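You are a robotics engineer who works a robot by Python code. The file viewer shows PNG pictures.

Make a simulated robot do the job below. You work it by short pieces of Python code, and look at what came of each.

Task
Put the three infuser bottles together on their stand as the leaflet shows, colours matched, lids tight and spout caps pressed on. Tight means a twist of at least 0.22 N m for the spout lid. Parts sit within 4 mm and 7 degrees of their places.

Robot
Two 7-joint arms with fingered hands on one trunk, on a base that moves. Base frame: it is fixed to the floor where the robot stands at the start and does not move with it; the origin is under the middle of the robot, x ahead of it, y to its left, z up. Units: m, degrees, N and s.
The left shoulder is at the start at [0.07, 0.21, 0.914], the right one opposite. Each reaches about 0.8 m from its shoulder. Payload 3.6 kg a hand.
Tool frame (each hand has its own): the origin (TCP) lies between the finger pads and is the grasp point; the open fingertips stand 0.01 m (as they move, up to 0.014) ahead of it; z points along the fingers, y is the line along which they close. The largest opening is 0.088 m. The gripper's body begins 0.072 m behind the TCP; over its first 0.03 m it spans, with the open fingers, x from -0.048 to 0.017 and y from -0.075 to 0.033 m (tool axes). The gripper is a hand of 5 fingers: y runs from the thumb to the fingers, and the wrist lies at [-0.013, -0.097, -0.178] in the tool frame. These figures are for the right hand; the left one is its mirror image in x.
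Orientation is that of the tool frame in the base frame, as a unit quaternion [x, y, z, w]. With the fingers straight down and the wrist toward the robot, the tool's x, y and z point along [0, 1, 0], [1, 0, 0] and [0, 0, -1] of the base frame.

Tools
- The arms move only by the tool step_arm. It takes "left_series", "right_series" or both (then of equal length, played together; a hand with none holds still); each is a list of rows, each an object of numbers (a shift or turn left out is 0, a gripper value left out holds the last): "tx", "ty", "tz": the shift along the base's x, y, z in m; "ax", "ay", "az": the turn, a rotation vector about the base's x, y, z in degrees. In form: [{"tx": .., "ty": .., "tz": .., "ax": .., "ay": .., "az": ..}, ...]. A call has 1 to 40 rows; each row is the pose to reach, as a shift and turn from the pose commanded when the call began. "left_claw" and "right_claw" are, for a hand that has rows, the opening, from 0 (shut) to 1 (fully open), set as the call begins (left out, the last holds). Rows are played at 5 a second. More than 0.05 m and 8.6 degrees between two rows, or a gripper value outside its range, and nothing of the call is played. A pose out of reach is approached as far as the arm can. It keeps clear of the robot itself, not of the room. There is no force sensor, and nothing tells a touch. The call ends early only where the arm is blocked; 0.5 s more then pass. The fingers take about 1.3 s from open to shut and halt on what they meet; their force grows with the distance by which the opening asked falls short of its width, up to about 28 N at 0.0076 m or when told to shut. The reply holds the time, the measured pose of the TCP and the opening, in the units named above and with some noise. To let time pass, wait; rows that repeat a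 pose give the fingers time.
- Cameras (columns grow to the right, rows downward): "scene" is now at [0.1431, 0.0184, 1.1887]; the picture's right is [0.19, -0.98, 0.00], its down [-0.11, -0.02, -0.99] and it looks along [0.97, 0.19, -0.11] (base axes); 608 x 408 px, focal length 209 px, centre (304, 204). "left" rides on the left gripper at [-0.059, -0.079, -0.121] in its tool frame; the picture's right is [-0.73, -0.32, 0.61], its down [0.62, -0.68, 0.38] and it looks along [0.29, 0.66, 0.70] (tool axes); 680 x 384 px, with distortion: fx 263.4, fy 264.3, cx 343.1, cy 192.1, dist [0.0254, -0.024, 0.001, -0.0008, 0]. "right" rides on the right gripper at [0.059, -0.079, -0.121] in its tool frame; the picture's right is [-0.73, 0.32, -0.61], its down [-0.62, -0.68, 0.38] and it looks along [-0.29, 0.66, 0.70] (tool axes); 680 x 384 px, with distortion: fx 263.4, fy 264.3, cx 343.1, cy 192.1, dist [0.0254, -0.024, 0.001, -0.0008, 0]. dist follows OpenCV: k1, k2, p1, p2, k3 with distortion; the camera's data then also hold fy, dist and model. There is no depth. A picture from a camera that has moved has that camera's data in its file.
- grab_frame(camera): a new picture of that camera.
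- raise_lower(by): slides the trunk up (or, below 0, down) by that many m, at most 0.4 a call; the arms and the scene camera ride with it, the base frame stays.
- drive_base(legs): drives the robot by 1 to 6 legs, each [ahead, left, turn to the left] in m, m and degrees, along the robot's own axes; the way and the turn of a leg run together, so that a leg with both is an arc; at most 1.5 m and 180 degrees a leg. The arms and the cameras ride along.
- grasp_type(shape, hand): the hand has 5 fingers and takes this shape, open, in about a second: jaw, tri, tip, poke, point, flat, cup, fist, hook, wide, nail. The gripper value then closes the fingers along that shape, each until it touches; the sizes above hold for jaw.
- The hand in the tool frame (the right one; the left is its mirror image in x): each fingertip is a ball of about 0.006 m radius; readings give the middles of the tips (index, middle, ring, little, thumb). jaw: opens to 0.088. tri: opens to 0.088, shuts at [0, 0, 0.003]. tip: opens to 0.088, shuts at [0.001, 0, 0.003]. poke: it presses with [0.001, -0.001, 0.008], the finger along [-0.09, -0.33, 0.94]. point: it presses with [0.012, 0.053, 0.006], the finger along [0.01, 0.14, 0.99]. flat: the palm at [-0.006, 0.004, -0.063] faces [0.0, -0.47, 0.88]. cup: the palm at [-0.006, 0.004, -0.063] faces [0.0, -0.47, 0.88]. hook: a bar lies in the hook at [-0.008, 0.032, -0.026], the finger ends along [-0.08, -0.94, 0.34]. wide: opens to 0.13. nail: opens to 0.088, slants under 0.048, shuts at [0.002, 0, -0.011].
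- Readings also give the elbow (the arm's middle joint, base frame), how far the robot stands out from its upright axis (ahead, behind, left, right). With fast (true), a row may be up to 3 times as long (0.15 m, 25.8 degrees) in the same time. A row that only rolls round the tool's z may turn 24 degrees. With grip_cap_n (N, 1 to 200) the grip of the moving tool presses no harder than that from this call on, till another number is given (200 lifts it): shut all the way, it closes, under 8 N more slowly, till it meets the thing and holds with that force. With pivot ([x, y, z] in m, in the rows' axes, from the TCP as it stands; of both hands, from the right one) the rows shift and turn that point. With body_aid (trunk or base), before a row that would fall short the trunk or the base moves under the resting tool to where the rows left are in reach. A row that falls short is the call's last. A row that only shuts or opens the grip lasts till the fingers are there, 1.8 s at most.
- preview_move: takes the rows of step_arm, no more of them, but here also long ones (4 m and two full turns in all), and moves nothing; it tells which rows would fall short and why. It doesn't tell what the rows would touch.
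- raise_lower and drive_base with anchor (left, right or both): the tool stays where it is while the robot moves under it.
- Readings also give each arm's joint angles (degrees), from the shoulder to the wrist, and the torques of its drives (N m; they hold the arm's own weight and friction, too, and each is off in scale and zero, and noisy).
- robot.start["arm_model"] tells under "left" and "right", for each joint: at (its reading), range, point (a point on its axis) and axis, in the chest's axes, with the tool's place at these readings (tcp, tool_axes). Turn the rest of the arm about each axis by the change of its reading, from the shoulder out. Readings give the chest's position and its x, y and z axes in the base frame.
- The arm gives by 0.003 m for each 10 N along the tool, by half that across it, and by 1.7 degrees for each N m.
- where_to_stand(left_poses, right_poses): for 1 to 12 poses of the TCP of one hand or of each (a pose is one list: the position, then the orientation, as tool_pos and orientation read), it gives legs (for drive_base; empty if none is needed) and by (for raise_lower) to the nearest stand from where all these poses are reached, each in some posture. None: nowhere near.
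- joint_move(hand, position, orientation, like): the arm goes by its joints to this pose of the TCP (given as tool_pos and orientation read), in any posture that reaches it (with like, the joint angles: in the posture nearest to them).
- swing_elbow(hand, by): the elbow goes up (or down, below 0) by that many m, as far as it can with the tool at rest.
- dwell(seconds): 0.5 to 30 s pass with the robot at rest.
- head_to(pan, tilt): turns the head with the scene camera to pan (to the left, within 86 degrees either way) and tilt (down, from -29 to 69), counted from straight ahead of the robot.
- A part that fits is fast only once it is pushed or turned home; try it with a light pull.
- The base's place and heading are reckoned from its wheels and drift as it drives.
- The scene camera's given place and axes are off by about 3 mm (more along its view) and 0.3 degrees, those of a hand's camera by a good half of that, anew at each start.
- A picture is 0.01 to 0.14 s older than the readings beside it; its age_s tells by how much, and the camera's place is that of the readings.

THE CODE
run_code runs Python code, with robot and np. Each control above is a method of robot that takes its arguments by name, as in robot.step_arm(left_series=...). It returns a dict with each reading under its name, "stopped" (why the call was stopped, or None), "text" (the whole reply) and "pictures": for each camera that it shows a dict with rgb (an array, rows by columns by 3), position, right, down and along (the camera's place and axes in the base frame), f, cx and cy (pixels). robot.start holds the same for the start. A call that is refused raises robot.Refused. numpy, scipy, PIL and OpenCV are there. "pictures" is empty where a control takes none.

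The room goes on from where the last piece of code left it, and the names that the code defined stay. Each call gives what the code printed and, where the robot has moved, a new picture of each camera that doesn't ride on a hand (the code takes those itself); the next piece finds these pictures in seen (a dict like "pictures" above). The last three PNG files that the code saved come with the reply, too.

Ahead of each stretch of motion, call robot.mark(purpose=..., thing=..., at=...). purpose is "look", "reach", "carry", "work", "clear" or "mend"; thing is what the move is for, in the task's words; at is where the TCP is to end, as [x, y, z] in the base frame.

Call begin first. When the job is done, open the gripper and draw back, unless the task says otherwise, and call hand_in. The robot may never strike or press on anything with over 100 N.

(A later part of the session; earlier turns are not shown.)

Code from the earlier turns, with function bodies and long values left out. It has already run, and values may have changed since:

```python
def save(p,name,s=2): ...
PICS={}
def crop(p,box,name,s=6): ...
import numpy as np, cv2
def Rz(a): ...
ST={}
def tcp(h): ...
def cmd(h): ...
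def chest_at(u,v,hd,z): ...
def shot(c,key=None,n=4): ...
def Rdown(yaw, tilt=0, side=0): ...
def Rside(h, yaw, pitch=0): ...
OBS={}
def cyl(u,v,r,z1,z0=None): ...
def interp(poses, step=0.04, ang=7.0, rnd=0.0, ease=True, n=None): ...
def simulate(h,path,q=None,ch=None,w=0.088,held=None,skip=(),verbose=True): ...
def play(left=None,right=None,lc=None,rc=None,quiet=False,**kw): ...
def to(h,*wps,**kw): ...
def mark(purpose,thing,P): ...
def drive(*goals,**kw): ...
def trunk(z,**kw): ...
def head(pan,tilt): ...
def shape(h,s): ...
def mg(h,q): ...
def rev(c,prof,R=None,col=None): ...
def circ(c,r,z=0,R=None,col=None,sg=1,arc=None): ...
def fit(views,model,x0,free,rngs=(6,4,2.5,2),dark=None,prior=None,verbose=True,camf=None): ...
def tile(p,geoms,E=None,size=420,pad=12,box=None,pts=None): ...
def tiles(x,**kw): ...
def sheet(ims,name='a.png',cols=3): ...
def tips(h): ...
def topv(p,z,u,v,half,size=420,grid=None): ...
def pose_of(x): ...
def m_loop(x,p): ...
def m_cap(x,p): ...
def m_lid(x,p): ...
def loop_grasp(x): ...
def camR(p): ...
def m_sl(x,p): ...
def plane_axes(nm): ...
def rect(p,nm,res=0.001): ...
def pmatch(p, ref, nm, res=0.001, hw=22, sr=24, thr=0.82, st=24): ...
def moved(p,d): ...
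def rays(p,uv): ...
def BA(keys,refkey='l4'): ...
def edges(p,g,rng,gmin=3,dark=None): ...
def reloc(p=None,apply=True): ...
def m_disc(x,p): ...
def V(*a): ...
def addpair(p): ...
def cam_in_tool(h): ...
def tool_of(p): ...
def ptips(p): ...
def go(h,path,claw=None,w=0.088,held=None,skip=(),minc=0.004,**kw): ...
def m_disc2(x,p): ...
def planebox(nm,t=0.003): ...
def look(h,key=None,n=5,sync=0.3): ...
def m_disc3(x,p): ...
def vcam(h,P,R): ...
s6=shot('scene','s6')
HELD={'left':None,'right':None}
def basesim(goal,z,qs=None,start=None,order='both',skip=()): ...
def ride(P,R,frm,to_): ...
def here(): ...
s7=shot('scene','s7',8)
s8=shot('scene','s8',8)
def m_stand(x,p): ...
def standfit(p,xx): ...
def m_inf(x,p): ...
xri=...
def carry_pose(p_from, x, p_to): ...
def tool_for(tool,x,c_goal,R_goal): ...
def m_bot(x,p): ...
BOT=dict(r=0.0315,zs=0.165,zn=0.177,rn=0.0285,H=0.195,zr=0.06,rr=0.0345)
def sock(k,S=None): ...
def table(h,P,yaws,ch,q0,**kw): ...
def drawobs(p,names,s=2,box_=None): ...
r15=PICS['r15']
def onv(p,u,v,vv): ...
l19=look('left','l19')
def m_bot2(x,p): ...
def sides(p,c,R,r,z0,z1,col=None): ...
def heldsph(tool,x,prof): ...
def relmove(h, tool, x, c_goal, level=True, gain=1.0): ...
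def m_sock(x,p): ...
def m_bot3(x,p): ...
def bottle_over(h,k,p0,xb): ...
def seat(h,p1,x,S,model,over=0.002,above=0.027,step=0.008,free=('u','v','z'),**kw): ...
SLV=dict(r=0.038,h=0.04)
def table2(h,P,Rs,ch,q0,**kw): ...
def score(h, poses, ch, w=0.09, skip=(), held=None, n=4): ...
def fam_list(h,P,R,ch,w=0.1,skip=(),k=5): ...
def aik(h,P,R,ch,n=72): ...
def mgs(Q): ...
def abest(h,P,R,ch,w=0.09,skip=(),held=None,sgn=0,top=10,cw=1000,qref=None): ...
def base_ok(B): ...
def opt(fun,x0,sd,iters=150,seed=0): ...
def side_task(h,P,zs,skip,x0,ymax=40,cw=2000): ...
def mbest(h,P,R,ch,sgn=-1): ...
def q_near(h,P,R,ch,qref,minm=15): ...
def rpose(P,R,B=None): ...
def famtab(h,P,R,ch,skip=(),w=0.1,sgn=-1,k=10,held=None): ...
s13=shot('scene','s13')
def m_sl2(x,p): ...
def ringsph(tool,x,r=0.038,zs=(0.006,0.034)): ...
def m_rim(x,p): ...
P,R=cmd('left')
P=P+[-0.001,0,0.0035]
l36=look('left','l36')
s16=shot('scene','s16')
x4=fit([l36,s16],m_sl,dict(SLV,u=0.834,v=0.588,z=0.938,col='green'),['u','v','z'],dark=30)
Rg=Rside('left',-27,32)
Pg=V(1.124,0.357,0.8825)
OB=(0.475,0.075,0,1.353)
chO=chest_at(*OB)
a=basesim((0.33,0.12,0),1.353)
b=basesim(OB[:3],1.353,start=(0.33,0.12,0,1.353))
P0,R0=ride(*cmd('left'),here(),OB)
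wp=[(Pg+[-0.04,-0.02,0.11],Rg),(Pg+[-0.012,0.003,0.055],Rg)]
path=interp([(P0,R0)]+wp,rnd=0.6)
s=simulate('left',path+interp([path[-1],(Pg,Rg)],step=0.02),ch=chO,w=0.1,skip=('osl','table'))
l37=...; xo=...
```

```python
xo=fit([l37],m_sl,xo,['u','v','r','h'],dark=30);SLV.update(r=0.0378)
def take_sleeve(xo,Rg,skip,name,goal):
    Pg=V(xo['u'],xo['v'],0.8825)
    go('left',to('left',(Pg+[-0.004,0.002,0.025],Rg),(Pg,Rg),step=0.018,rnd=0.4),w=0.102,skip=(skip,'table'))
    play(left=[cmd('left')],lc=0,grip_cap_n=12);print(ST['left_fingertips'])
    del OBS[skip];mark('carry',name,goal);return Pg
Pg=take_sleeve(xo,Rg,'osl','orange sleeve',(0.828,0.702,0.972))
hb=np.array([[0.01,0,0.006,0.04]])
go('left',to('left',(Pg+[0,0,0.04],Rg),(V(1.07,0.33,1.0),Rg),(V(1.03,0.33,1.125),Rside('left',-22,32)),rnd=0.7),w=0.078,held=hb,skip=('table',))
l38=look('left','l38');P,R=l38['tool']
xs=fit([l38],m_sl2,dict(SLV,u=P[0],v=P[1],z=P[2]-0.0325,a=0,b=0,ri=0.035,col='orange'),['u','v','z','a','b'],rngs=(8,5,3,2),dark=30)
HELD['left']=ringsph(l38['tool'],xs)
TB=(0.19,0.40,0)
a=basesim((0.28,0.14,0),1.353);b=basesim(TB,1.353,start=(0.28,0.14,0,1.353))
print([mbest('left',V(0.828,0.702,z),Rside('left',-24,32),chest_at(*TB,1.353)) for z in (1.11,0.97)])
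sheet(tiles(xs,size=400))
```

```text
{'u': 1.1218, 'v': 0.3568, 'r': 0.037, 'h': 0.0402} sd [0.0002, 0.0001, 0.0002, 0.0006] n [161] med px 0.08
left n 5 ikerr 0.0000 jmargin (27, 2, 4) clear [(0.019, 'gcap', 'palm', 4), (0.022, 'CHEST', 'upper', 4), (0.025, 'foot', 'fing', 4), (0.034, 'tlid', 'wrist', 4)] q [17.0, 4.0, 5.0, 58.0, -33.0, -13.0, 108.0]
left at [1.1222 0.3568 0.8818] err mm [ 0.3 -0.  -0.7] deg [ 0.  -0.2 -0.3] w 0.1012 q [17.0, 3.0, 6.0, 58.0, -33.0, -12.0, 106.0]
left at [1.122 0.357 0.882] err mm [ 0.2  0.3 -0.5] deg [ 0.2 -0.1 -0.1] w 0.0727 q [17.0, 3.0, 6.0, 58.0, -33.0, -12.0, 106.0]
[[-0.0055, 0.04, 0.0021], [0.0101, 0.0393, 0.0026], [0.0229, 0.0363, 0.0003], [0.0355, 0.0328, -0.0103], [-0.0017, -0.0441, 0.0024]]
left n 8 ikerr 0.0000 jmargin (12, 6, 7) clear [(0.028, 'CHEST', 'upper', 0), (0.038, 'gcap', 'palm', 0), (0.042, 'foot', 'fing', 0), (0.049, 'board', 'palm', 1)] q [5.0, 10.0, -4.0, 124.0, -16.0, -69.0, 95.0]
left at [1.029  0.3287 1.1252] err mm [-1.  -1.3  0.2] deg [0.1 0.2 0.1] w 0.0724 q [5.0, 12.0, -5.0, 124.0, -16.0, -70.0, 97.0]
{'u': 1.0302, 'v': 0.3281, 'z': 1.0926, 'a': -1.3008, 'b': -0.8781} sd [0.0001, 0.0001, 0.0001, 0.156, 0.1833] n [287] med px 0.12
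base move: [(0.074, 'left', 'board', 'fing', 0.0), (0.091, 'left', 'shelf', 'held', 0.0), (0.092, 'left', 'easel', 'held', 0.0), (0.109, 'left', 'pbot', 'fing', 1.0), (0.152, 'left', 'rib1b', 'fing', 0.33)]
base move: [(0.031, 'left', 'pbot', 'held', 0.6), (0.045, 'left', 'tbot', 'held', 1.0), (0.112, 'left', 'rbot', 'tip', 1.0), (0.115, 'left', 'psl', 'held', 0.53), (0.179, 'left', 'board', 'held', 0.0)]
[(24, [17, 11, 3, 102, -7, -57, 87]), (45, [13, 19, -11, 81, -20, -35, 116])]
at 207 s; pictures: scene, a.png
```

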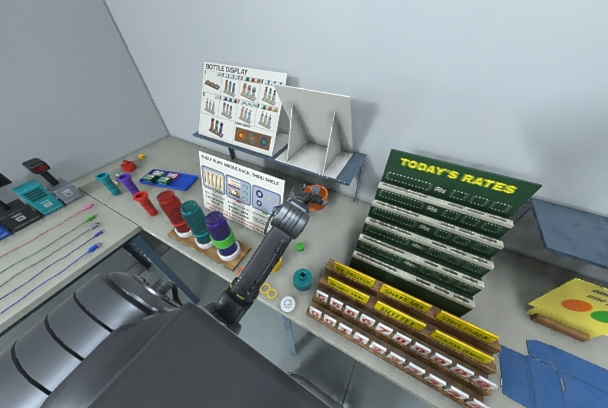

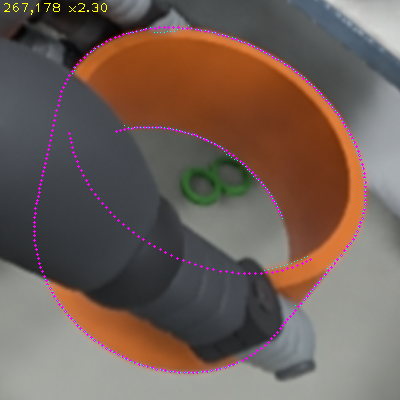

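```python
SLV.update(r=0.037,h=0.04,ri=0.0343)
def sleeve_over(p0,xs,k,col,yaw):
    p=look('left');xs=carry_pose(p0['tool'],xs,p['tool']);z=p['tool'][1][:,2];y0=np.degrees(np.arctan2(z[1],z[0]))
    S=sock(k);Pe,Re=tool_for(p['tool'],xs,S+[0,0,0.197+0.014],Rz(xs['yaw']+yaw-y0))
    go('left',to('left',(Pe+[0,0,0.008],Re),(Pe,Re),step=0.03),w=0.078,held=HELD['left'])
    p2=look('left')
    xs=fit([p2],m_sl2,carry_pose(p['tool'],xs,p2['tool']),['u','v','z','a','b'],rngs=(4,3,2),dark=30)
    xb=fit([p2],m_bot2,dict(BOT,u=S[0],v=S[1],z=S[2],a=0,b=0,col=col),['u','v'],rngs=(4,3,2),dark=30)
    sheet([tile(p2,xs['_g'][0]+xb['_g'][0],xb['_E'][0],size=500)]);return p2,xs,xb
xs=fit([l38],m_sl2,dict(xs,**SLV),['u','v','z','a','b'],rngs=(4,3,2),dark=30)
TB=(0.19,0.38,0)
drive((0.28,0.14,0),TB);head(18,42);reloc();print(here())
p2,xs,xb=sleeve_over(l38,xs,0,'teal',-19)
```

```text
{'u': 1.0289, 'v': 0.3275, 'z': 1.0943, 'a': -0.8187, 'b': -1.48} sd [0.0001, 0.0001, 0.0001, 0.1721, 0.2338] n [285] med px 0.14
base [0.193 0.386 0.809]
drift [ 0.0032 -0.0049 -0.0952] n 200 med 0.04
[0.19538618 0.38208798 0.71373449 1.3535    ]
left n 5 ikerr 0.0000 jmargin (13, 6, 0) clear [(0.012, 'tbot', 'held', 4), (0.029, 'rbot', 'tip', 4), (0.035, 'pbot', 'held', 1), (0.046, 'CHEST', 'upper', 0)] q [18.0, 16.0, -1.0, 101.0, -11.0, -61.0, 96.0]
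left at [0.8276 0.7051 1.108 ] err mm [-0.7  0.9 -0.7] deg [-0.1  0.  -0.1] w 0.0721 q [18.0, 16.0, -1.0, 102.0, -10.0, -62.0, 95.0]
{'u': 0.8266, 'v': 0.7019, 'z': 1.0795, 'a': -0.7694, 'b': -0.4388} sd [0.0001, 0.0001, 0.0002, 0.2066, 0.1872] n [284] med px 0.24
{'u': 0.8279, 'v': 0.7028} sd [0.0001, 0.0001] n [148] med px 0.37
at 213 s; pictures: scene, a.png
```

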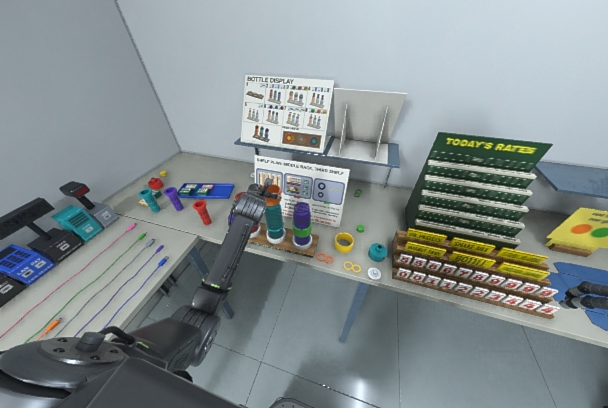

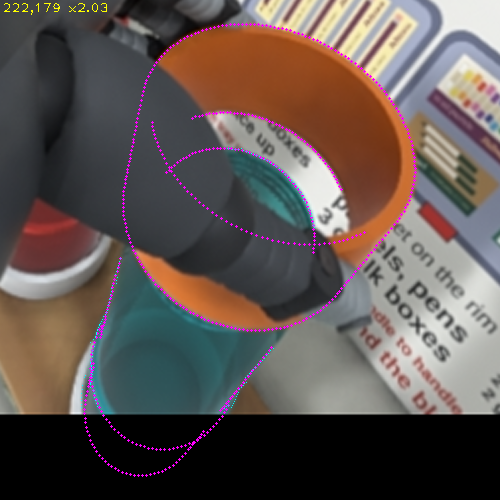

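```python
def sleeve_down(p2,xs,xb,off):
    Pn,Rn=relmove('left',p2['tool'],dict(xs,a=xs['a']*0.6,b=xs['b']*0.6),pose_of(xb)[0]);zc=0.9386+off
    f=lambda z:(V(Pn[0],Pn[1],z),Rn)
    go('left',to('left',f(zc+0.132),step=0.01)+interp([f(zc+0.132),f(zc+0.006)],step=0.016),w=0.076,skip=('pbot','tbot','rbot'));print(ST['left_joint torques'])
    if abs(tcp('left')[0][2]-zc-0.006)>0.003: raise Exception('stuck')
    play(left=[f(zc+0.001),f(zc-0.002)]);print(ST['left_joint torques'],'expected contact',zc)
    return f(zc+0.0005)
Pe,Re=sleeve_down(p2,xs,xb,0.032)
if abs(tcp('left')[0][2]-0.9706)<0.003:
    play(left=[(Pe,Re)],quiet=True);play(left=[(Pe,Re)],lc=0.68);HELD['left']=None
    OBS['tsl']=cyl(0.828,0.7025,0.038,0.98,0.935)
    mark('clear','orange sleeve',Pe+[0,0,0.14])
    go('left',to('left',(Pe+[0,0,0.135],Re),(V(0.81,0.62,1.12),Rside('left',-30,32)),rnd=0.5),w=0.088,skip=('tbot','tsl'))
    l39=look('left','l39');s17=shot('scene','s17')
    x4=fit([l39,s17],m_sl,dict(SLV,u=0.828,v=0.7025,z=0.938,col='orange'),['z'],dark=30)
    sheet([tile(s17,x4['_g'][1],size=400,pad=25),tile(l39,x4['_g'][0],size=400,pad=40)])
```

```text
left n 10 ikerr 0.0000 jmargin (21, 6, 0) clear [(0.033, 'psl', 'tip', 8), (0.043, 'CHEST', 'upper', 9), (0.061, 'sockteal', 'tip', 9), (0.062, 'sockred', 'tip', 9)] q [14.0, 11.0, -1.0, 81.0, -22.0, -38.0, 105.0]
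left at [0.8283 0.7048 0.9772] err mm [-1.1 -0.3  0.6] deg [-0.1 -0.1 -0. ] w 0.0721 q [13.0, 13.0, -3.0, 82.0, -22.0, -39.0, 107.0]
[7.56, 2.75, 0.84, 5.22, -0.15, 0.73, 0.0]
left at [0.8289 0.7054 0.9724] err mm [-0.5  0.4  3.8] deg [ 0.1 -0.2 -0.1] w 0.072 q [14.0, 12.0, -2.0, 81.0, -23.0, -38.0, 107.0]
[4.54, 1.67, 0.8, 1.87, 0.03, -0.59, -0.12] expected contact 0.9706
left at [0.8295 0.7057 0.9716] err mm [0.1 0.6 0.5] deg [-0.1  0.2 -0. ] w 0.0879 q [13.0, 12.0, -2.0, 81.0, -22.0, -38.0, 107.0]
left n 7 ikerr 0.0000 jmargin (20, 6, 6) clear [(0.01, 'rbot', 'fing', 0), (0.03, 'psl', 'tip', 0), (0.032, 'pbot', 'tip', 0), (0.05, 'CHEST', 'upper', 0)] q [16.0, 16.0, -8.0, 109.0, -7.0, -61.0, 95.0]
left at [0.8113 0.6189 1.1209] err mm [ 1.3 -1.1  0.9] deg [0.1 0.1 0.1] w 0.088 q [16.0, 15.0, -8.0, 109.0, -7.0, -62.0, 95.0]
{'z': 0.9468} sd [0.0005] n [46, 15] med px 0.66
at 220 s; pictures: scene, a.png
```

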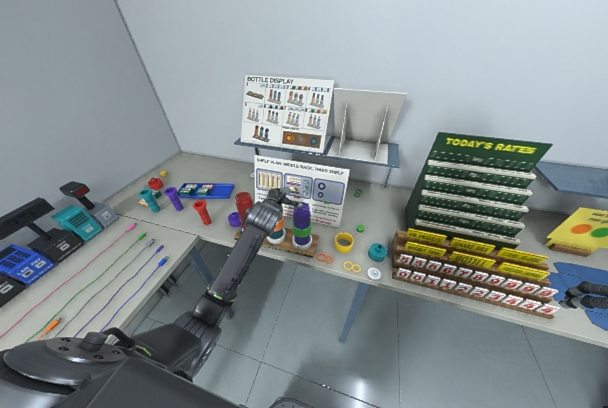

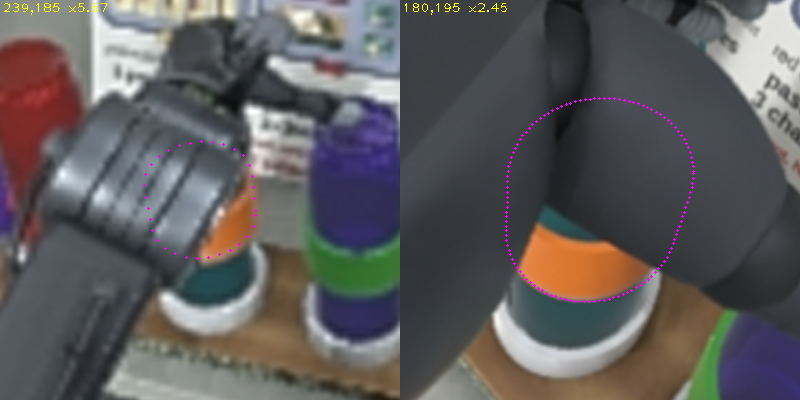

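```python
YB=(0.27,0.23,0,1.353);chY=chest_at(*YB)
Rg=Rside('left',-40,32);Pg=V(0.8825,0.4225,0.8825)
mark('reach','yellow sleeve',Pg)
a=basesim(YB[:3],1.353)
P0,R0=ride(*cmd('left'),here(),YB)
wp=[(Pg+[-0.015,-0.005,0.15],Rg),(Pg+[-0.010,0.003,0.055],Rg)]
path=interp([(P0,R0)]+wp,rnd=0.6);s=simulate('left',path+interp([path[-1],(Pg,Rg)],step=0.02),ch=chY,w=0.1,skip=('ysl','table'))
if min(a,s['clear'])>0.012 and s['err']<1e-3:
    drive(YB[:3]);reloc();print(here())
    go('left',to('left',*wp,rnd=0.6),claw=0.78,w=0.1)
    l40=look('left','l40');xo=fit([l40],m_sl,dict(SLV,u=0.8825,v=0.4225,z=0.85,col='yellow'),['u','v'],dark=30)
    Pg=take_sleeve(xo,Rg,'ysl','yellow sleeve',(0.822,0.817,0.972))
    go('left',to('left',(Pg+[0,0,0.05],Rg),(V(0.86,0.42,1.04),Rg),(V(0.85,0.45,1.125),Rside('left',-45,32)),rnd=0.7),w=0.078,held=hb,skip=('table',))
    l41=look('left','l41');P,R=l41['tool']
    xs=fit([l41],m_sl2,dict(SLV,u=P[0],v=P[1],z=P[2]-0.0325,a=0,b=0,col='yellow'),['u','v','z','a','b'],rngs=(8,5,3,2),dark=30)
    HELD['left']=ringsph(l41['tool'],xs);sheet(tiles(xs,size=400))
```

```text
base move: [(0.03, 'left', 'pbot', 'tip', 0.4), (0.03, 'left', 'tbot', 'tip', 0.0), (0.095, 'left', 'rbot', 'fing', 0.0), (0.114, 'left', 'psl', 'tip', 0.33), (0.115, 'left', 'tsl', 'tip', 0.2)]
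left n 10 ikerr 0.0000 jmargin (23, 6, 0) clear [(0.023, 'stand', 'fing', 9), (0.027, 'CHEST', 'upper', 9), (0.036, 'pbot', 'fing', 0), (0.045, 'psl', 'fing', 4)] q [10.0, 7.0, -8.0, 68.0, -19.0, -14.0, 98.0]
base [ 0.271  0.228 -0.686]
drift [-0.0013  0.0005 -0.1341] n 183 med 0.04
[ 0.26860286  0.22934417 -0.82038662  1.3527    ]
left n 6 ikerr 0.0000 jmargin (23, 6, 0) clear [(0.027, 'ysl', 'tip', 5), (0.036, 'pbot', 'fing', 0), (0.043, 'CHEST', 'upper', 5), (0.045, 'psl', 'fing', 4)] q [7.0, 12.0, -11.0, 84.0, -12.0, -26.0, 97.0]
left at [0.8721 0.4249 0.9376] err mm [-0.4 -0.6  0.1] deg [ 0.1  0.1 -0. ] w 0.0982 q [6.0, 12.0, -11.0, 85.0, -11.0, -26.0, 95.0]
{'u': 0.8817, 'v': 0.4215} sd [0.0001, 0.0001] n [158] med px 0.44
left n 5 ikerr 0.0000 jmargin (29, 2, 4) clear [(0.023, 'stand', 'fing', 4), (0.026, 'CHEST', 'upper', 4), (0.045, 'sockpurple', 'fing', 1), (0.046, 'psl', 'palm', 0)] q [10.0, 6.0, -7.0, 68.0, -17.0, -14.0, 96.0]
left at [0.8803 0.4191 0.884 ] err mm [-1.4 -2.4  1.5] deg [-0.3  0.  -0.2] w 0.0982 q [10.0, 6.0, -7.0, 69.0, -16.0, -14.0, 95.0]
left at [0.8799 0.4189 0.884 ] err mm [-1.7 -2.6  1.5] deg [-0.1  0.2 -0.2] w 0.0709 q [10.0, 6.0, -7.0, 69.0, -16.0, -14.0, 95.0]
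[[-0.0051, 0.0378, 0.0039], [0.0094, 0.0399, 0.0029], [0.0228, 0.0372, -0.0001], [0.0361, 0.0341, -0.01], [-0.0012, -0.0443, 0.0029]]
left n 8 ikerr 0.0000 jmargin (24, 6, 7) clear [(0.03, 'CHEST', 'upper', 0), (0.034, 'stand', 'fing', 0), (0.042, 'pbot', 'fing', 5), (0.049, 'sockpurple', 'fing', 0)] q [10.0, 28.0, -8.0, 116.0, 13.0, -57.0, 88.0]
left at [0.8497 0.4505 1.1257] err mm [-0.3  0.5  0.7] deg [0.  0.3 0.1] w 0.0701 q [10.0, 28.0, -9.0, 117.0, 13.0, -57.0, 90.0]
{'u': 0.847, 'v': 0.4493, 'z': 1.0932, 'a': -1.593, 'b': -1.3028} sd [0.0001, 0.0001, 0.0002, 0.1648, 0.166] n [257] med px 0.11
at 229 s; pictures: scene, a.png
```

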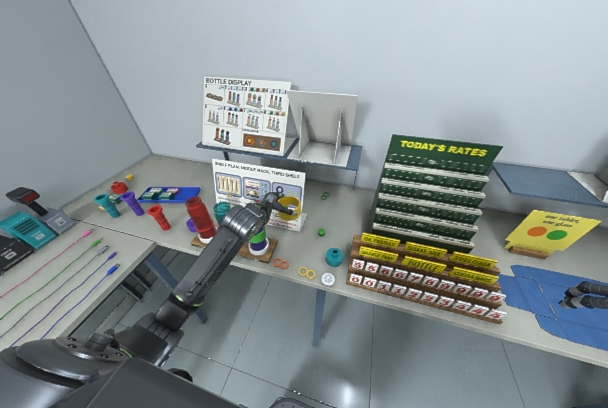

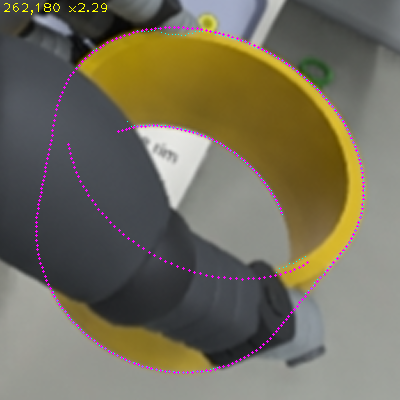

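```python
RB=(0.235,0.585,0)
if basesim(RB,1.353)>0.015:
    drive(RB);head(10,45);reloc();print(here())
    p2,xs,xb=sleeve_over(l41,xs,1,'red',-45)
```

```text
base move: [(0.03, 'left', 'pbot', 'held', 0.27), (0.03, 'left', 'tbot', 'held', 0.6), (0.031, 'left', 'rbot', 'held', 0.87), (0.114, 'left', 'psl', 'held', 0.2), (0.117, 'left', 'tsl', 'held', 0.93)]
base [0.233 0.586 0.38 ]
drift [-0.     -0.0055 -0.2038] n 209 med 0.04
[0.23292071 0.58230295 0.17582996 1.3519    ]
left n 1 ikerr 0.0000 jmargin (25, 6, 0) clear [(0.014, 'rbot', 'held', 0), (0.047, 'tbot', 'held', 0), (0.095, 'CHEST', 'upper', 0), (0.107, 'tsl', 'held', 0)] q [13.0, 29.0, -11.0, 111.0, 14.0, -56.0, 88.0]
left at [0.8232 0.8189 1.1103] err mm [-2.1  1.4 -0.3] deg [-0.2  0.1 -0.1] w 0.0687 q [12.0, 29.0, -10.0, 112.0, 15.0, -56.0, 88.0]
{'u': 0.8224, 'v': 0.8195, 'z': 1.0779, 'a': -1.3562, 'b': -1.1827} sd [0.0001, 0.0001, 0.0002, 0.2108, 0.1906] n [254] med px 0.21
{'u': 0.8223, 'v': 0.8191} sd [0.0001, 0.0001] n [146] med px 0.29
at 234 s; pictures: scene, a.png
```

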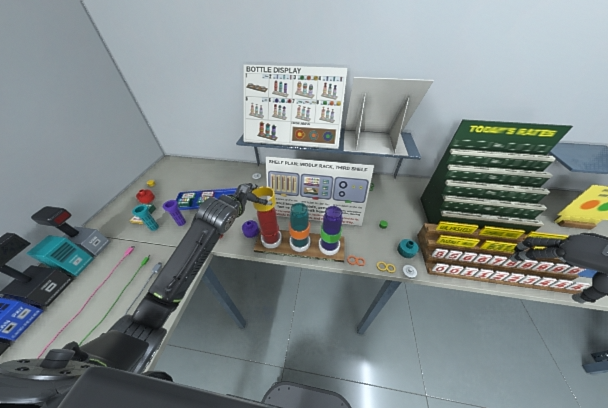

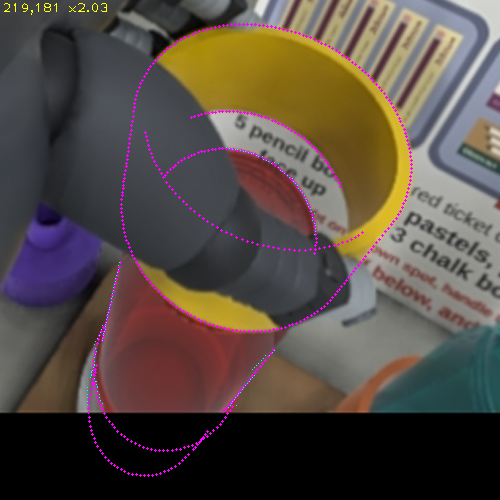

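```python
Pe,Re=sleeve_down(p2,xs,xb,0.034)
if abs(tcp('left')[0][2]-0.9735)<0.003:
    play(left=[(Pe,Re)],quiet=True);play(left=[(Pe,Re)],lc=0.72);HELD['left']=None
    OBS['rsl']=cyl(0.8222,0.818,0.038,0.98,0.935)
    mark('clear','yellow sleeve',(0.76,0.93,1.07))
    d=V(-np.cos(np.radians(-45)),-np.sin(np.radians(-45)),0)
    go('left',to('left',(Pe+d*0.03+[0,0,0.025],Re),(Pe+d*0.07+[0,0,0.06],Re),(V(0.765,0.94,1.08),Rside('left',-55,50)),rnd=0.5),w=0.093,skip=('rbot','rsl'))
    l42=look('left','l42');s18=shot('scene','s18',8)
    def m_slon(x,p):
        c,R=pose_of(x);return [circ(c,x['r'],0,R,x['col'],1,60),circ(c,x['ri'],x['h'],R,x['col'],-1,60)]
    ims=[]
    for k,col in((1,'yellow'),(0,'orange'),(-1,'green')):
        S=sock(k);x4=fit([s18],m_slon,dict(SLV,u=S[0],v=S[1],z=0.938,col=col),['z'],rngs=(3,2));ims+=tiles(x4,size=300,pad=14)
    sheet(ims);save(l42,'left.png',1)
```

```text
left n 10 ikerr 0.0000 jmargin (25, 6, 0) clear [(0.045, 'tsl', 'tip', 8), (0.055, 'plid', 'tip', 9), (0.063, 'sockred', 'tip', 9), (0.077, 'CHEST', 'upper', 9)] q [7.0, 23.0, -13.0, 93.0, 7.0, -34.0, 87.0]
left at [0.8244 0.8171 0.9771] err mm [-1.3 -0.3 -1.5] deg [ 0.1  0.1 -0. ] w 0.0686 q [6.0, 23.0, -13.0, 94.0, 7.0, -34.0, 86.0]
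[6.1, 2.49, 2.55, 5.18, -0.13, 0.88, -0.01]
left at [0.8236 0.8179 0.9742] err mm [-2.   0.4  3.6] deg [ 0.3 -0.3 -0.2] w 0.0692 q [6.0, 23.0, -13.0, 93.0, 7.0, -33.0, 86.0]
[3.74, 2.61, 0.84, 1.88, -0.04, -0.69, -0.2] expected contact 0.9726
left at [0.8236 0.818  0.9739] err mm [-2.1  0.5  0.8] deg [ 0.1 -0.  -0. ] w 0.0922 q [6.0, 23.0, -13.0, 93.0, 7.0, -33.0, 86.0]
left n 6 ikerr 0.0000 jmargin (37, 6, 4) clear [(0.058, 'tsl', 'tip', 0), (0.06, 'plid', 'tip', 0), (0.062, 'tbot', 'tip', 0), (0.073, 'sockred', 'tip', 0)] q [3.0, 61.0, -9.0, 108.0, 44.0, -44.0, 75.0]
left at [0.7644 0.9377 1.0823] err mm [-0.6 -2.3  2.3] deg [-0.1 -0.   0.3] w 0.0922 q [1.0, 60.0, -7.0, 110.0, 44.0, -45.0, 76.0]
{'z': 0.9431} sd [0.0016] n [22] med px 0.33
{'z': 0.9466} sd [0.0015] n [24] med px 0.36
{'z': 0.9455} sd [0.0016] n [25] med px 0.34
at 242 s; pictures: scene, a.png, left.png
```

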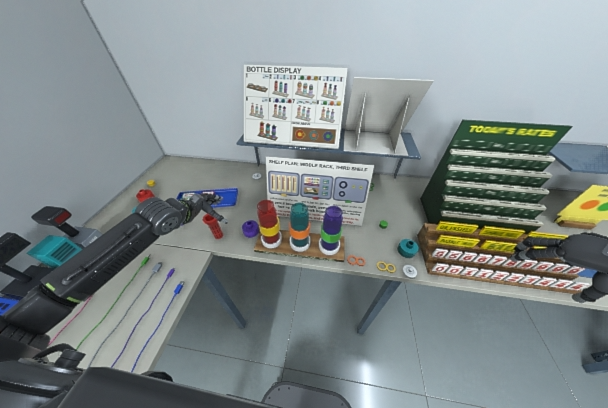

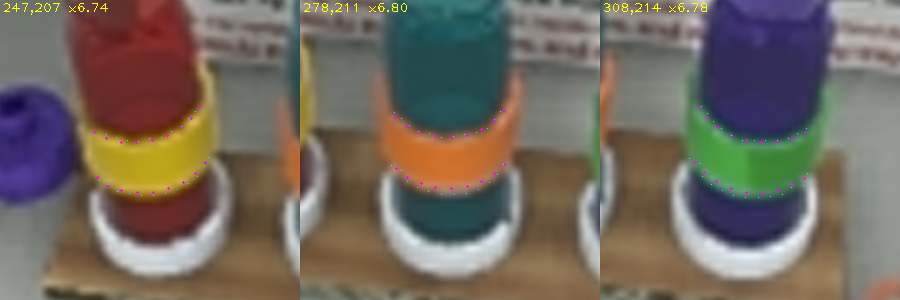

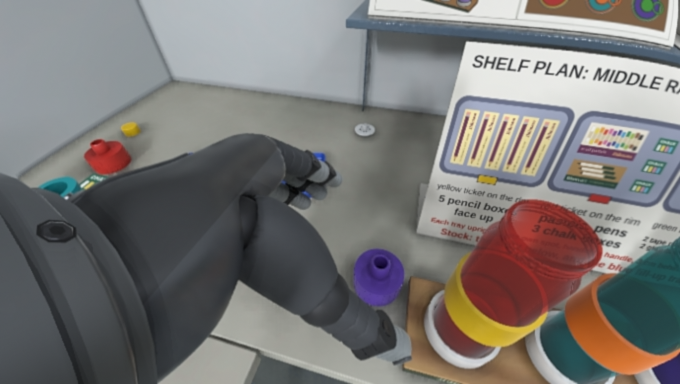

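```python
INF={k:xri[k] for k in('r0','z1','r1','z2','rf','t','H')}
xpi=fit([s7,s8,s13,s6],m_inf,dict(INF,u=0.85,v=1.243,z=0.85,col='purple'),['u','v'])
xti=fit([s7,s8,s13,s6],m_inf,dict(INF,u=0.805,v=1.343,z=0.85,col='teal'),['u','v'])
OBS['pinf']=cyl(xpi['u'],xpi['v'],0.027,0.966,0.85);OBS['tinf']=cyl(xti['u'],xti['v'],0.027,0.966,0.85)
IB=(0.35,0.72,0,1.38);chI=chest_at(*IB)
for P,ys in (((0.8125,1.048,0.96),(0,-20)),((xpi['u'],xpi['v'],0.96),(30,10)),((xti['u'],xti['v'],0.96),(40,20)),((0.822,0.817,1.19),(-30,-50)),((0.828,0.70,1.19),(-40,-60)),((0.834,0.587,1.19),(-40,-60)),((0.834,0.587,1.07),(-40,-60))):
    print(P,[mbest('left',V(*P),Rdown(y),chI) for y in ys])
mark('reach','red infuser basket',(0.8125,1.048,0.962))
trunk(1.38);shape('left','tri')
P0,R0=ride(*cmd('left'),here(),IB);print(P0,basesim(IB[:3],1.38))
path=interp([(P0,R0),(V(0.80,1.045,1.02),Rdown(-10))]);s=simulate('left',path,ch=chI)
```

```text
{'u': 0.8498, 'v': 1.2437} sd [0.0002, 0.0003] n [78, 89, 42, 84] med px 0.23
{'u': 0.8039, 'v': 1.3456} sd [0.0002, 0.0004] n [74, 101, 8, 101] med px 0.33
(0.8125, 1.048, 0.96) [(43, [62, 70, -104, 107, 20, -37, 78]), (52, [40, 72, -76, 102, 47, -26, 30])]
(0.8498014544693787, 1.2437437343590785, 0.96) [(49, [54, 72, -90, 79, 41, -32, 72]), (60, [46, 73, -79, 73, 68, -21, 26])]
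(0.8038914544838051, 1.3455554420222027, 0.96) [(55, [45, 76, -82, 67, 53, -26, 63]), (49, [8, 67, -23, 61, 76, -31, 0])]
(0.822, 0.817, 1.19) [(29, [111, 47, -116, 125, 63, -50, 60]), (34, [100, 52, -104, 120, 78, -47, 23])]
(0.828, 0.7, 1.19) [(34, [108, 26, -113, 114, 66, -47, 60]), (37, [100, 31, -105, 109, 81, -44, 24])]
(0.834, 0.587, 1.19) [(22, [96, 9, -98, 97, 64, -59, 58]), (37, [103, 9, -108, 93, 84, -40, 31])]
(0.834, 0.587, 1.07) [(22, [74, 8, -96, 91, 44, -59, 55]), (37, [79, 10, -100, 88, 62, -44, 29])]
chest z 1.3781
base move: [(0.1, 'left', 'rbot', 'tip', 0.0), (0.124, 'left', 'rinf', 'tip', 0.27), (0.151, 'left', 'rsl', 'tip', 0.0), (0.162, 'left', 'pinf', 'fing', 1.0), (0.263, 'right', 'pbot', 'tip', 1.0)]
[0.88341747 1.07455162 1.1118    ] 0.1
left n 10 ikerr 0.0000 jmargin (34, 6, 9) clear [(0.046, 'rinf', 'tip', 9), (0.132, 'plid', 'tip', 9), (0.147, 'pinf', 'tip', 4), (0.164, 'ltable', 'tip', 9)] q [6.0, 70.0, -30.0, 115.0, 42.0, -47.0, 34.0]
at 244 s; pictures: scene
```

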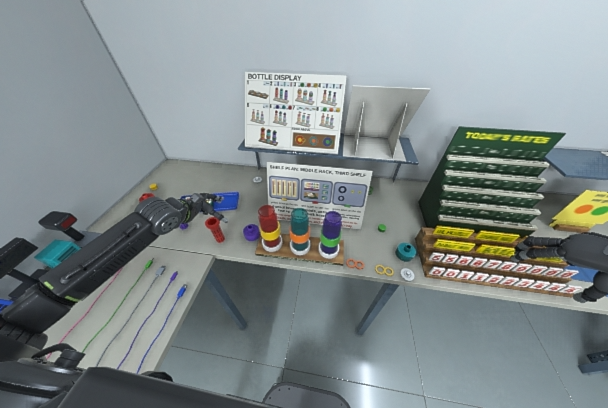

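```python
drive(IB[:3]);head(10,50);reloc();print(here())
go('left',to('left',(V(0.80,1.045,1.015),Rdown(-10))),claw=0.8)
l43=look('left','l43')
def m_inf2(x,p):
    c,R=pose_of(x);G=m_inf(x,p)
    return G
x=fit([l43,l19,r15,s8],m_inf,dict(INF,u=0.8125,v=1.048,z=0.85,col='red'),['u','v','r0','z1','r1','z2','rf','H','t'],dark=40,prior=dict(z1=0.005,z2=0.005,t=0.002,r1=0.002))
sheet([tile(l43,x['_g'][0],size=650),tile(PICS['l7'],m_inf(dict(xti),None),size=650,pad=30)])
crop(PICS['ws0'],(280,205,330,245),'b.png',16)
```

```text
base [0.346 0.725 0.576]
drift [-0.0024 -0.0027 -0.1217] n 221 med 0.03
[0.34323128 0.72322783 0.45417379 1.3788    ]
left n 10 ikerr 0.0000 jmargin (34, 6, 9) clear [(0.041, 'rinf', 'tip', 9), (0.128, 'plid', 'tip', 9), (0.144, 'pinf', 'tip', 5), (0.159, 'ltable', 'tip', 9)] q [8.0, 69.0, -31.0, 114.0, 42.0, -47.0, 33.0]
left at [0.7991 1.0475 1.016 ] err mm [-0.9  2.5  1. ] deg [-0.2  0.1 -0. ] w 0.0706 q [7.0, 69.0, -30.0, 114.0, 42.0, -47.0, 33.0]
{'u': 0.8125, 'v': 1.0478, 'r0': 0.0173, 'z1': 0.0805, 'r1': 0.0266, 'z2': 0.1085, 'rf': 0.0268, 'H': 0.1192, 't': 0.0099} sd [0.0002, 0.0001, 0.0001, 0.0022, 0.0002, 0.0008, 0.0001, 0.0004, 0.0006] n [305, 0, 75, 138] med px 0.19
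at 250 s; pictures: scene, a.png, b.png
```

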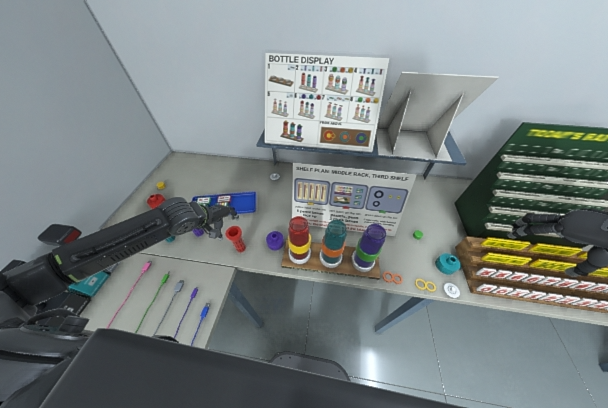

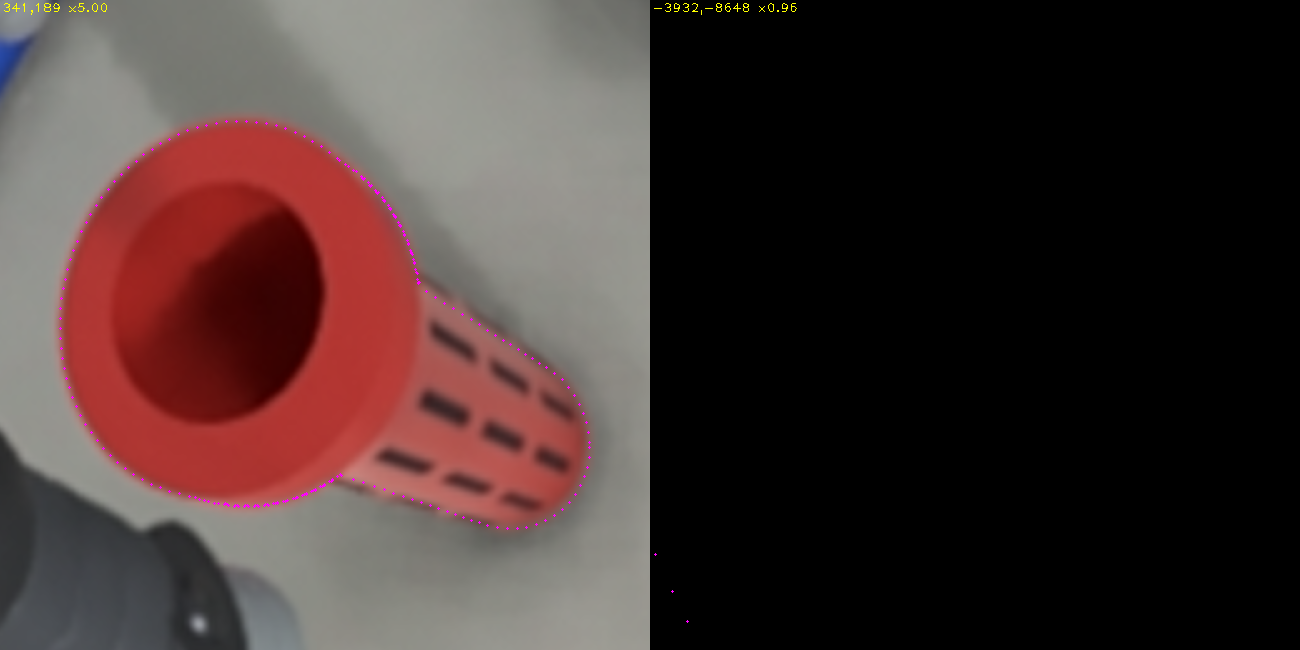

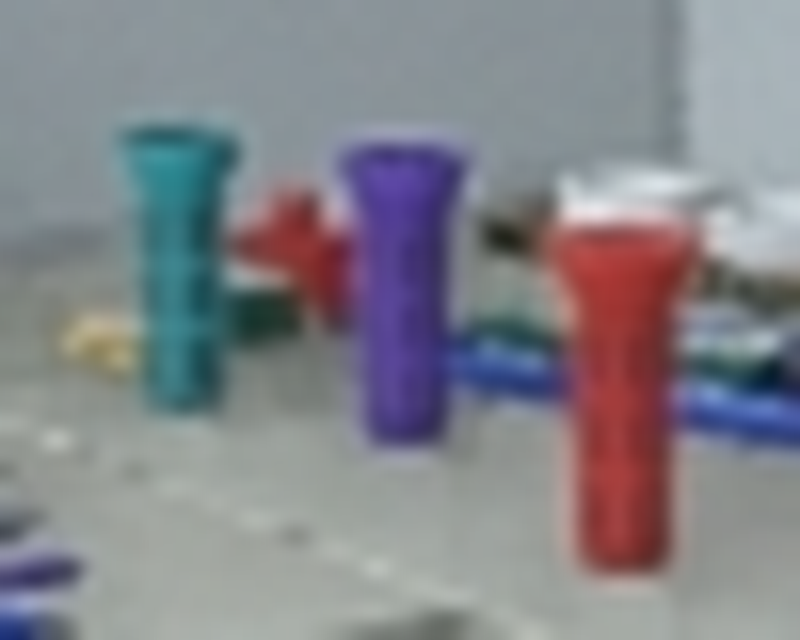

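```python
def m_inf(x,p):
    c,R=pose_of(x);H=x['H']
    G=[rev(c,[(x['r0'],0),(x['r0'],x['z1']),(x['r1'],x['z2']),(x['r1'],H-x['t']),(x['rf'],H-x['t']+1e-4),(x['rf'],H)],R,x['col'])]
    if p is not None and p['cam']!='scene':G.append(circ(c,x['rm'],H,R,None,1,None))
    return G
INF=dict(r0=0.0175,z1=0.088,r1=0.023,z2=0.103,rf=0.027,t=0.007,H=0.118,rm=0.016)
Rg=Rdown(-10);Pg=V(x['u'],x['v'],0.9665)
go('left',to('left',(Pg+[0,0,0.025],Rg),(Pg,Rg),step=0.018,rnd=0.3),skip=('rinf',),w=0.07)
l44=look('left','l44')
x=fit([l44,l43,s8],m_inf,dict(INF,u=x['u'],v=x['v'],z=0.85,col='red'),['u','v','r0','rf','H','t','rm'],dark=70,rngs=(4,3,2))
print(ptips(l44)[[0,1,4]].round(4))
sheet(tiles(x,size=500)[:2])
```

```text
left n 4 ikerr 0.0000 jmargin (34, 6, 0) clear [(0.095, 'plid', 'tip', 3), (0.117, 'ltable', 'tip', 3), (0.132, 'pinf', 'fing', 3), (0.137, 'table', 'tip', 3)] q [9.0, 61.0, -34.0, 105.0, 39.0, -43.0, 28.0]
left at [0.8116 1.0485 0.9658] err mm [-0.9  0.6 -0.7] deg [ 0.3 -0.   0.1] w 0.0695 q [9.0, 62.0, -34.0, 105.0, 38.0, -44.0, 28.0]
{'u': 0.8125, 'v': 1.0476, 'r0': 0.0174, 'rf': 0.027, 'H': 0.1193, 't': 0.01, 'rm': 0.0175} sd [0.0002, 0.0001, 0.0001, 0.0001, 0.0002, 0.0003, 0.0] n [311, 342, 108] med px 0.27
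[[0.8515 1.0351 0.9642]
 [0.8543 1.0491 0.9641]
 [0.7708 1.0557 0.9644]]
at 251 s; pictures: scene, a.png
```

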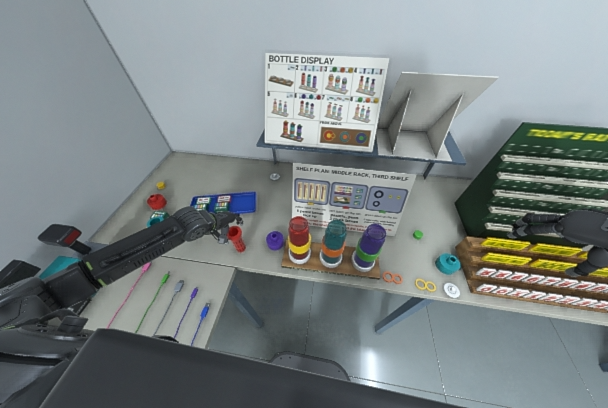

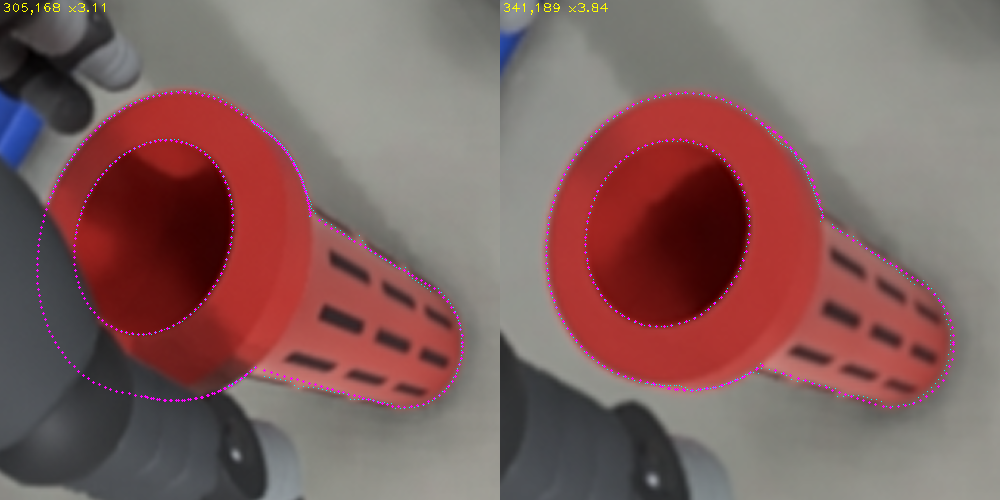

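```python
INF.update(r0=0.0174,H=0.1193,t=0.010,rm=0.0175)
def m_top(x,p):
    c,R=pose_of(x);return [circ(c,x['rn'],x['H'],R,x['col'],1,-80),circ(c,x['rn']+0.0005,x['H']-0.017,R,None,1,50)][:1]+sides(p,c,R,x['r'],0.125,0.16)
BTOP=0.8674+0.197
def inf_over(x,col,k,yaw,via,name):
    play(left=[cmd('left')],lc=0,grip_cap_n=12)
    p=look('left',sync=0);x=fit([p],m_inf,dict(x,a=0,b=0,yaw=0),['u','v','a','b'],dark=70,rngs=(4,3,2));del OBS[name]
    hb=heldsph(p['tool'],x,[(z,0.019) for z in(0.015,0.04,0.065,0.09)]+[(0.11,0.027)])
    yv=p['tool'][1][:,1];S=sock(k);Pe,Re=tool_for(p['tool'],x,V(S[0],S[1],BTOP+0.012),Rz(yaw-np.degrees(np.arctan2(yv[1],yv[0]))))
    mark('carry',col+' infuser basket',Pe-[0,0,0.121]);P,R=cmd('left')
    go('left',to('left',(P+[0,0,0.04],R),*via,(Pe+[0,0.02,0.012],Re),(Pe,Re),rnd=0.8),w=0.054,held=hb)
    p2=look('left');x2=fit([p2],m_inf,carry_pose(p['tool'],x,p2['tool']),['u','v','z','a','b'],dark=70,rngs=(4,3,2))
    xb=fit([p2],m_top,dict(BOT,u=S[0],v=S[1],z=S[2],col=col),['u','v'],rngs=(4,3,2),dark=30)
    sheet([tile(p2,x2['_g'][0]+xb['_g'][0],xb['_E'][0],size=500)]);print(S);return p2,x2,xb
p2,x2,xb=inf_over(dict(x,**INF),'red',1,-35,[(V(0.815,0.96,1.17),Rdown(-22))],'rinf')
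```

```text
left at [0.8119 1.0484 0.9659] err mm [-0.7  0.4 -0.8] deg [ 0.2 -0.   0.1] w 0.0472 q [9.0, 62.0, -34.0, 105.0, 38.0, -44.0, 29.0]
{'u': 0.8127, 'v': 1.0495, 'a': 0.9076, 'b': 0.1967} sd [0.0001, 0.0001, 0.0738, 0.0696] n [296] med px 0.22
left n 11 ikerr 0.0000 jmargin (3, 6, 8) clear [(0.008, 'rbot', 'held', 10), (0.046, 'table', 'held', 0), (0.067, 'tbot', 'held', 10), (0.072, 'ltable', 'held', 0)] q [63.0, 46.0, -60.0, 123.0, 59.0, -76.0, 34.0]
left at [0.8214 0.8169 1.1931] err mm [-1.  -1.2 -0.5] deg [ 0.2  0.  -0. ] w 0.0458 q [69.0, 48.0, -67.0, 123.0, 60.0, -72.0, 37.0]
{'u': 0.8224, 'v': 0.8177, 'z': 1.0771, 'a': 0.3077, 'b': -0.7045} sd [0.0002, 0.0002, 0.0002, 0.1016, 0.0766] n [257] med px 0.17
{'u': 0.8234, 'v': 0.8166} sd [0.0003, 0.0001] n [42] med px 0.24
[0.8223529  0.81750179 0.86740863]
at 255 s; pictures: scene, a.png
```

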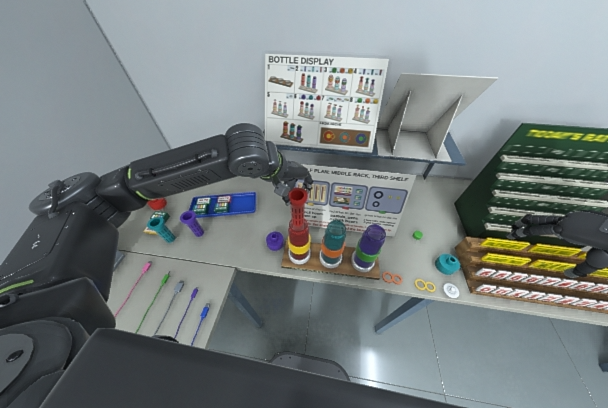

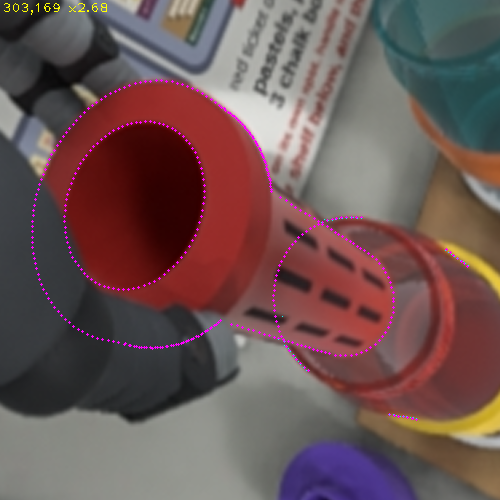

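```python
def inf_down(p2,x2,xb,S):
    c=V(0.5*(xb['u']+S[0]),0.5*(xb['v']+S[1]),BTOP-0.1093)
    Pn,Rn=relmove('left',p2['tool'],x2,c)
    f=lambda dz:(Pn+[0,0,dz],Rn)
    go('left',interp([cmd('left'),f(0.1),f(0.03)],step=0.025)+interp([f(0.03),f(0.005)],step=0.0085),w=0.054,skip=('pbot','tbot','rbot'));print(ST['left_joint torques'])
    play(left=[f(0.001),f(-0.003)]);print(ST['left_joint torques'])
    p=look('left',sync=0);x3=fit([p],m_inf,carry_pose(p2['tool'],x2,p['tool']),['u','v','z'],dark=70,rngs=(4,3,2));print('goal',c.round(4))
    sheet(tiles(x3,size=500));return p,x3
p3,x3=inf_down(p2,x2,xb,sock(1))
```

```text
left n 9 ikerr 0.0000 jmargin (11, 6, 0) clear [(0.087, 'rsl', 'tip', 8), (0.104, 'tsl', 'tip', 8), (0.139, 'CHEST', 'upper', 8), (0.145, 'rib2b', 'fing', 8)] q [58.0, 48.0, -76.0, 116.0, 47.0, -58.0, 37.0]
left at [0.8245 0.8191 1.0782] err mm [0.4 1.3 1.6] deg [ 0.2 -0.2 -0.2] w 0.0457 q [57.0, 48.0, -74.0, 117.0, 47.0, -59.0, 36.0]
[8.23, 2.14, 5.47, 2.37, -0.14, 0.62, -0.04]
left at [0.8234 0.8174 1.0726] err mm [-0.7 -0.3  4. ] deg [ 0.2 -0.3 -0.3] w 0.0457 q [56.0, 48.0, -74.0, 117.0, 46.0, -59.0, 36.0]
[6.45, 1.78, 3.79, 1.12, -0.13, -0.04, -0.02]
{'u': 0.824, 'v': 0.8191, 'z': 0.9564} sd [0.0002, 0.0001, 0.0003] n [206] med px 0.19
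goal [0.8229 0.8171 0.9551]
at 259 s; pictures: scene, a.png
```

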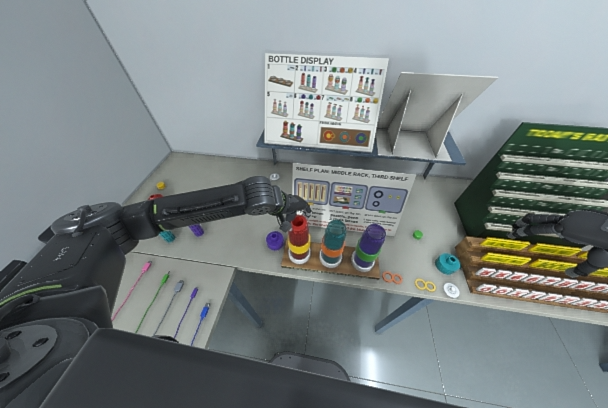

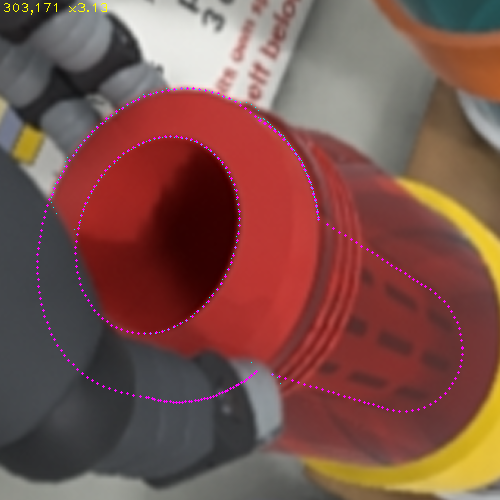

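```python
def release(h,claw,up=0.003):
    P,R=cmd(h);P=P+[0,0,up];play(**{h:[(P,R)]},quiet=True);play(**{h:[(P,R)],h[0]+'c':claw});return P,R
P,R=release('left',0.8)
OBS['rbot']=cyl(0.8225,0.8175,0.033,1.076,0.86)
def inf_reach(P,R,x0,col,yaw,via,name,skip):
    Rg=Rdown(yaw);mark('reach',col+' infuser basket',(x0['u'],x0['v'],0.966))
    Ph=V(x0['u'],x0['v'],1.01)
    go('left',to('left',(P+[0,0,0.04],R),*via,(Ph+[0,-0.01,0.03],Rg),(Ph,Rg),rnd=0.7),w=0.07,skip=(skip,))
    p=look('left');x=fit([p],m_inf,dict(INF,u=x0['u'],v=x0['v'],z=0.85,col=col),['u','v'],dark=60)
    go('left',to('left',(V(x['u'],x['v'],0.9662),Rg),step=0.018),w=0.07,skip=(name,))
    return x
x=inf_reach(P,R,xpi,'purple',15,[(V(0.83,0.95,1.11),Rdown(-15))],'pinf','rbot')
p2,x2,xb=inf_over(x,'purple',-1,-55,[(V(0.85,1.15,1.08),Rdown(5)),(V(0.835,0.93,1.21),Rdown(-25)),(V(0.834,0.70,1.215),Rdown(-48))],'pinf')
```

```text
left at [0.8228 0.8196 1.073 ] err mm [-1.2  1.9  1.4] deg [ 0.2 -0.1 -0.2] w 0.071 q [56.0, 48.0, -74.0, 117.0, 46.0, -59.0, 36.0]
left n 14 ikerr 0.0000 jmargin (18, 6, 1) clear [(0.037, 'pinf', 'tip', 13), (0.058, 'tbot', 'tip', 0), (0.083, 'tinf', 'tip', 13), (0.103, 'rsl', 'tip', 0)] q [46.0, 77.0, -72.0, 82.0, 60.0, -31.0, 36.0]
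left at [0.849  1.2452 1.0112] err mm [-0.8  1.5  1.2] deg [ 0.2 -0.1 -0.1] w 0.0711 q [43.0, 77.0, -68.0, 83.0, 60.0, -32.0, 36.0]
{'u': 0.8487, 'v': 1.2415} sd [0.0001, 0.0001] n [323] med px 0.28
left n 4 ikerr 0.0000 jmargin (50, 6, 0) clear [(0.064, 'tinf', 'tip', 3), (0.094, 'traybox', 'tip', 3), (0.102, 'tray', 'tip', 3), (0.137, 'ltable', 'tip', 3)] q [40.0, 72.0, -70.0, 77.0, 56.0, -27.0, 38.0]
left at [0.8503 1.2425 0.9656] err mm [ 1.7  0.9 -0.6] deg [ 0.2 -0.1 -0.1] w 0.0711 q [44.0, 73.0, -74.0, 77.0, 56.0, -26.0, 40.0]
left at [0.8503 1.2425 0.9657] err mm [ 1.7  0.9 -0.5] deg [-0.3 -0.2 -0.1] w 0.0463 q [44.0, 73.0, -74.0, 77.0, 57.0, -26.0, 39.0]
{'u': 0.8487, 'v': 1.2404, 'a': -1.091, 'b': -0.3193} sd [0.0002, 0.0002, 0.0815, 0.0811] n [255] med px 0.22
left n 21 ikerr 0.0000 jmargin (10, 6, 14) clear [(0.008, 'pbot', 'held', 20), (0.015, 'rbot', 'held', 13), (0.028, 'tbot', 'held', 17), (0.046, 'table', 'held', 0)] q [82.0, 9.0, -82.0, 93.0, 64.0, -65.0, 30.0]
left at [0.835  0.5855 1.192 ] err mm [ 0.8 -1.7 -1.1] deg [-0.2  0.2  0.3] w 0.0453 q [80.0, 9.0, -80.0, 94.0, 62.0, -67.0, 30.0]
{'u': 0.8337, 'v': 0.5869, 'z': 1.0751, 'a': -0.17, 'b': 0.1431} sd [0.0002, 0.0003, 0.0002, 0.1248, 0.0943] n [224] med px 0.14
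{'u': 0.8338, 'v': 0.5886} sd [0.0004, 0.0002] n [35] med px 0.23
[0.8338487  0.58742606 0.86740863]
at 274 s; pictures: scene, a.png
```

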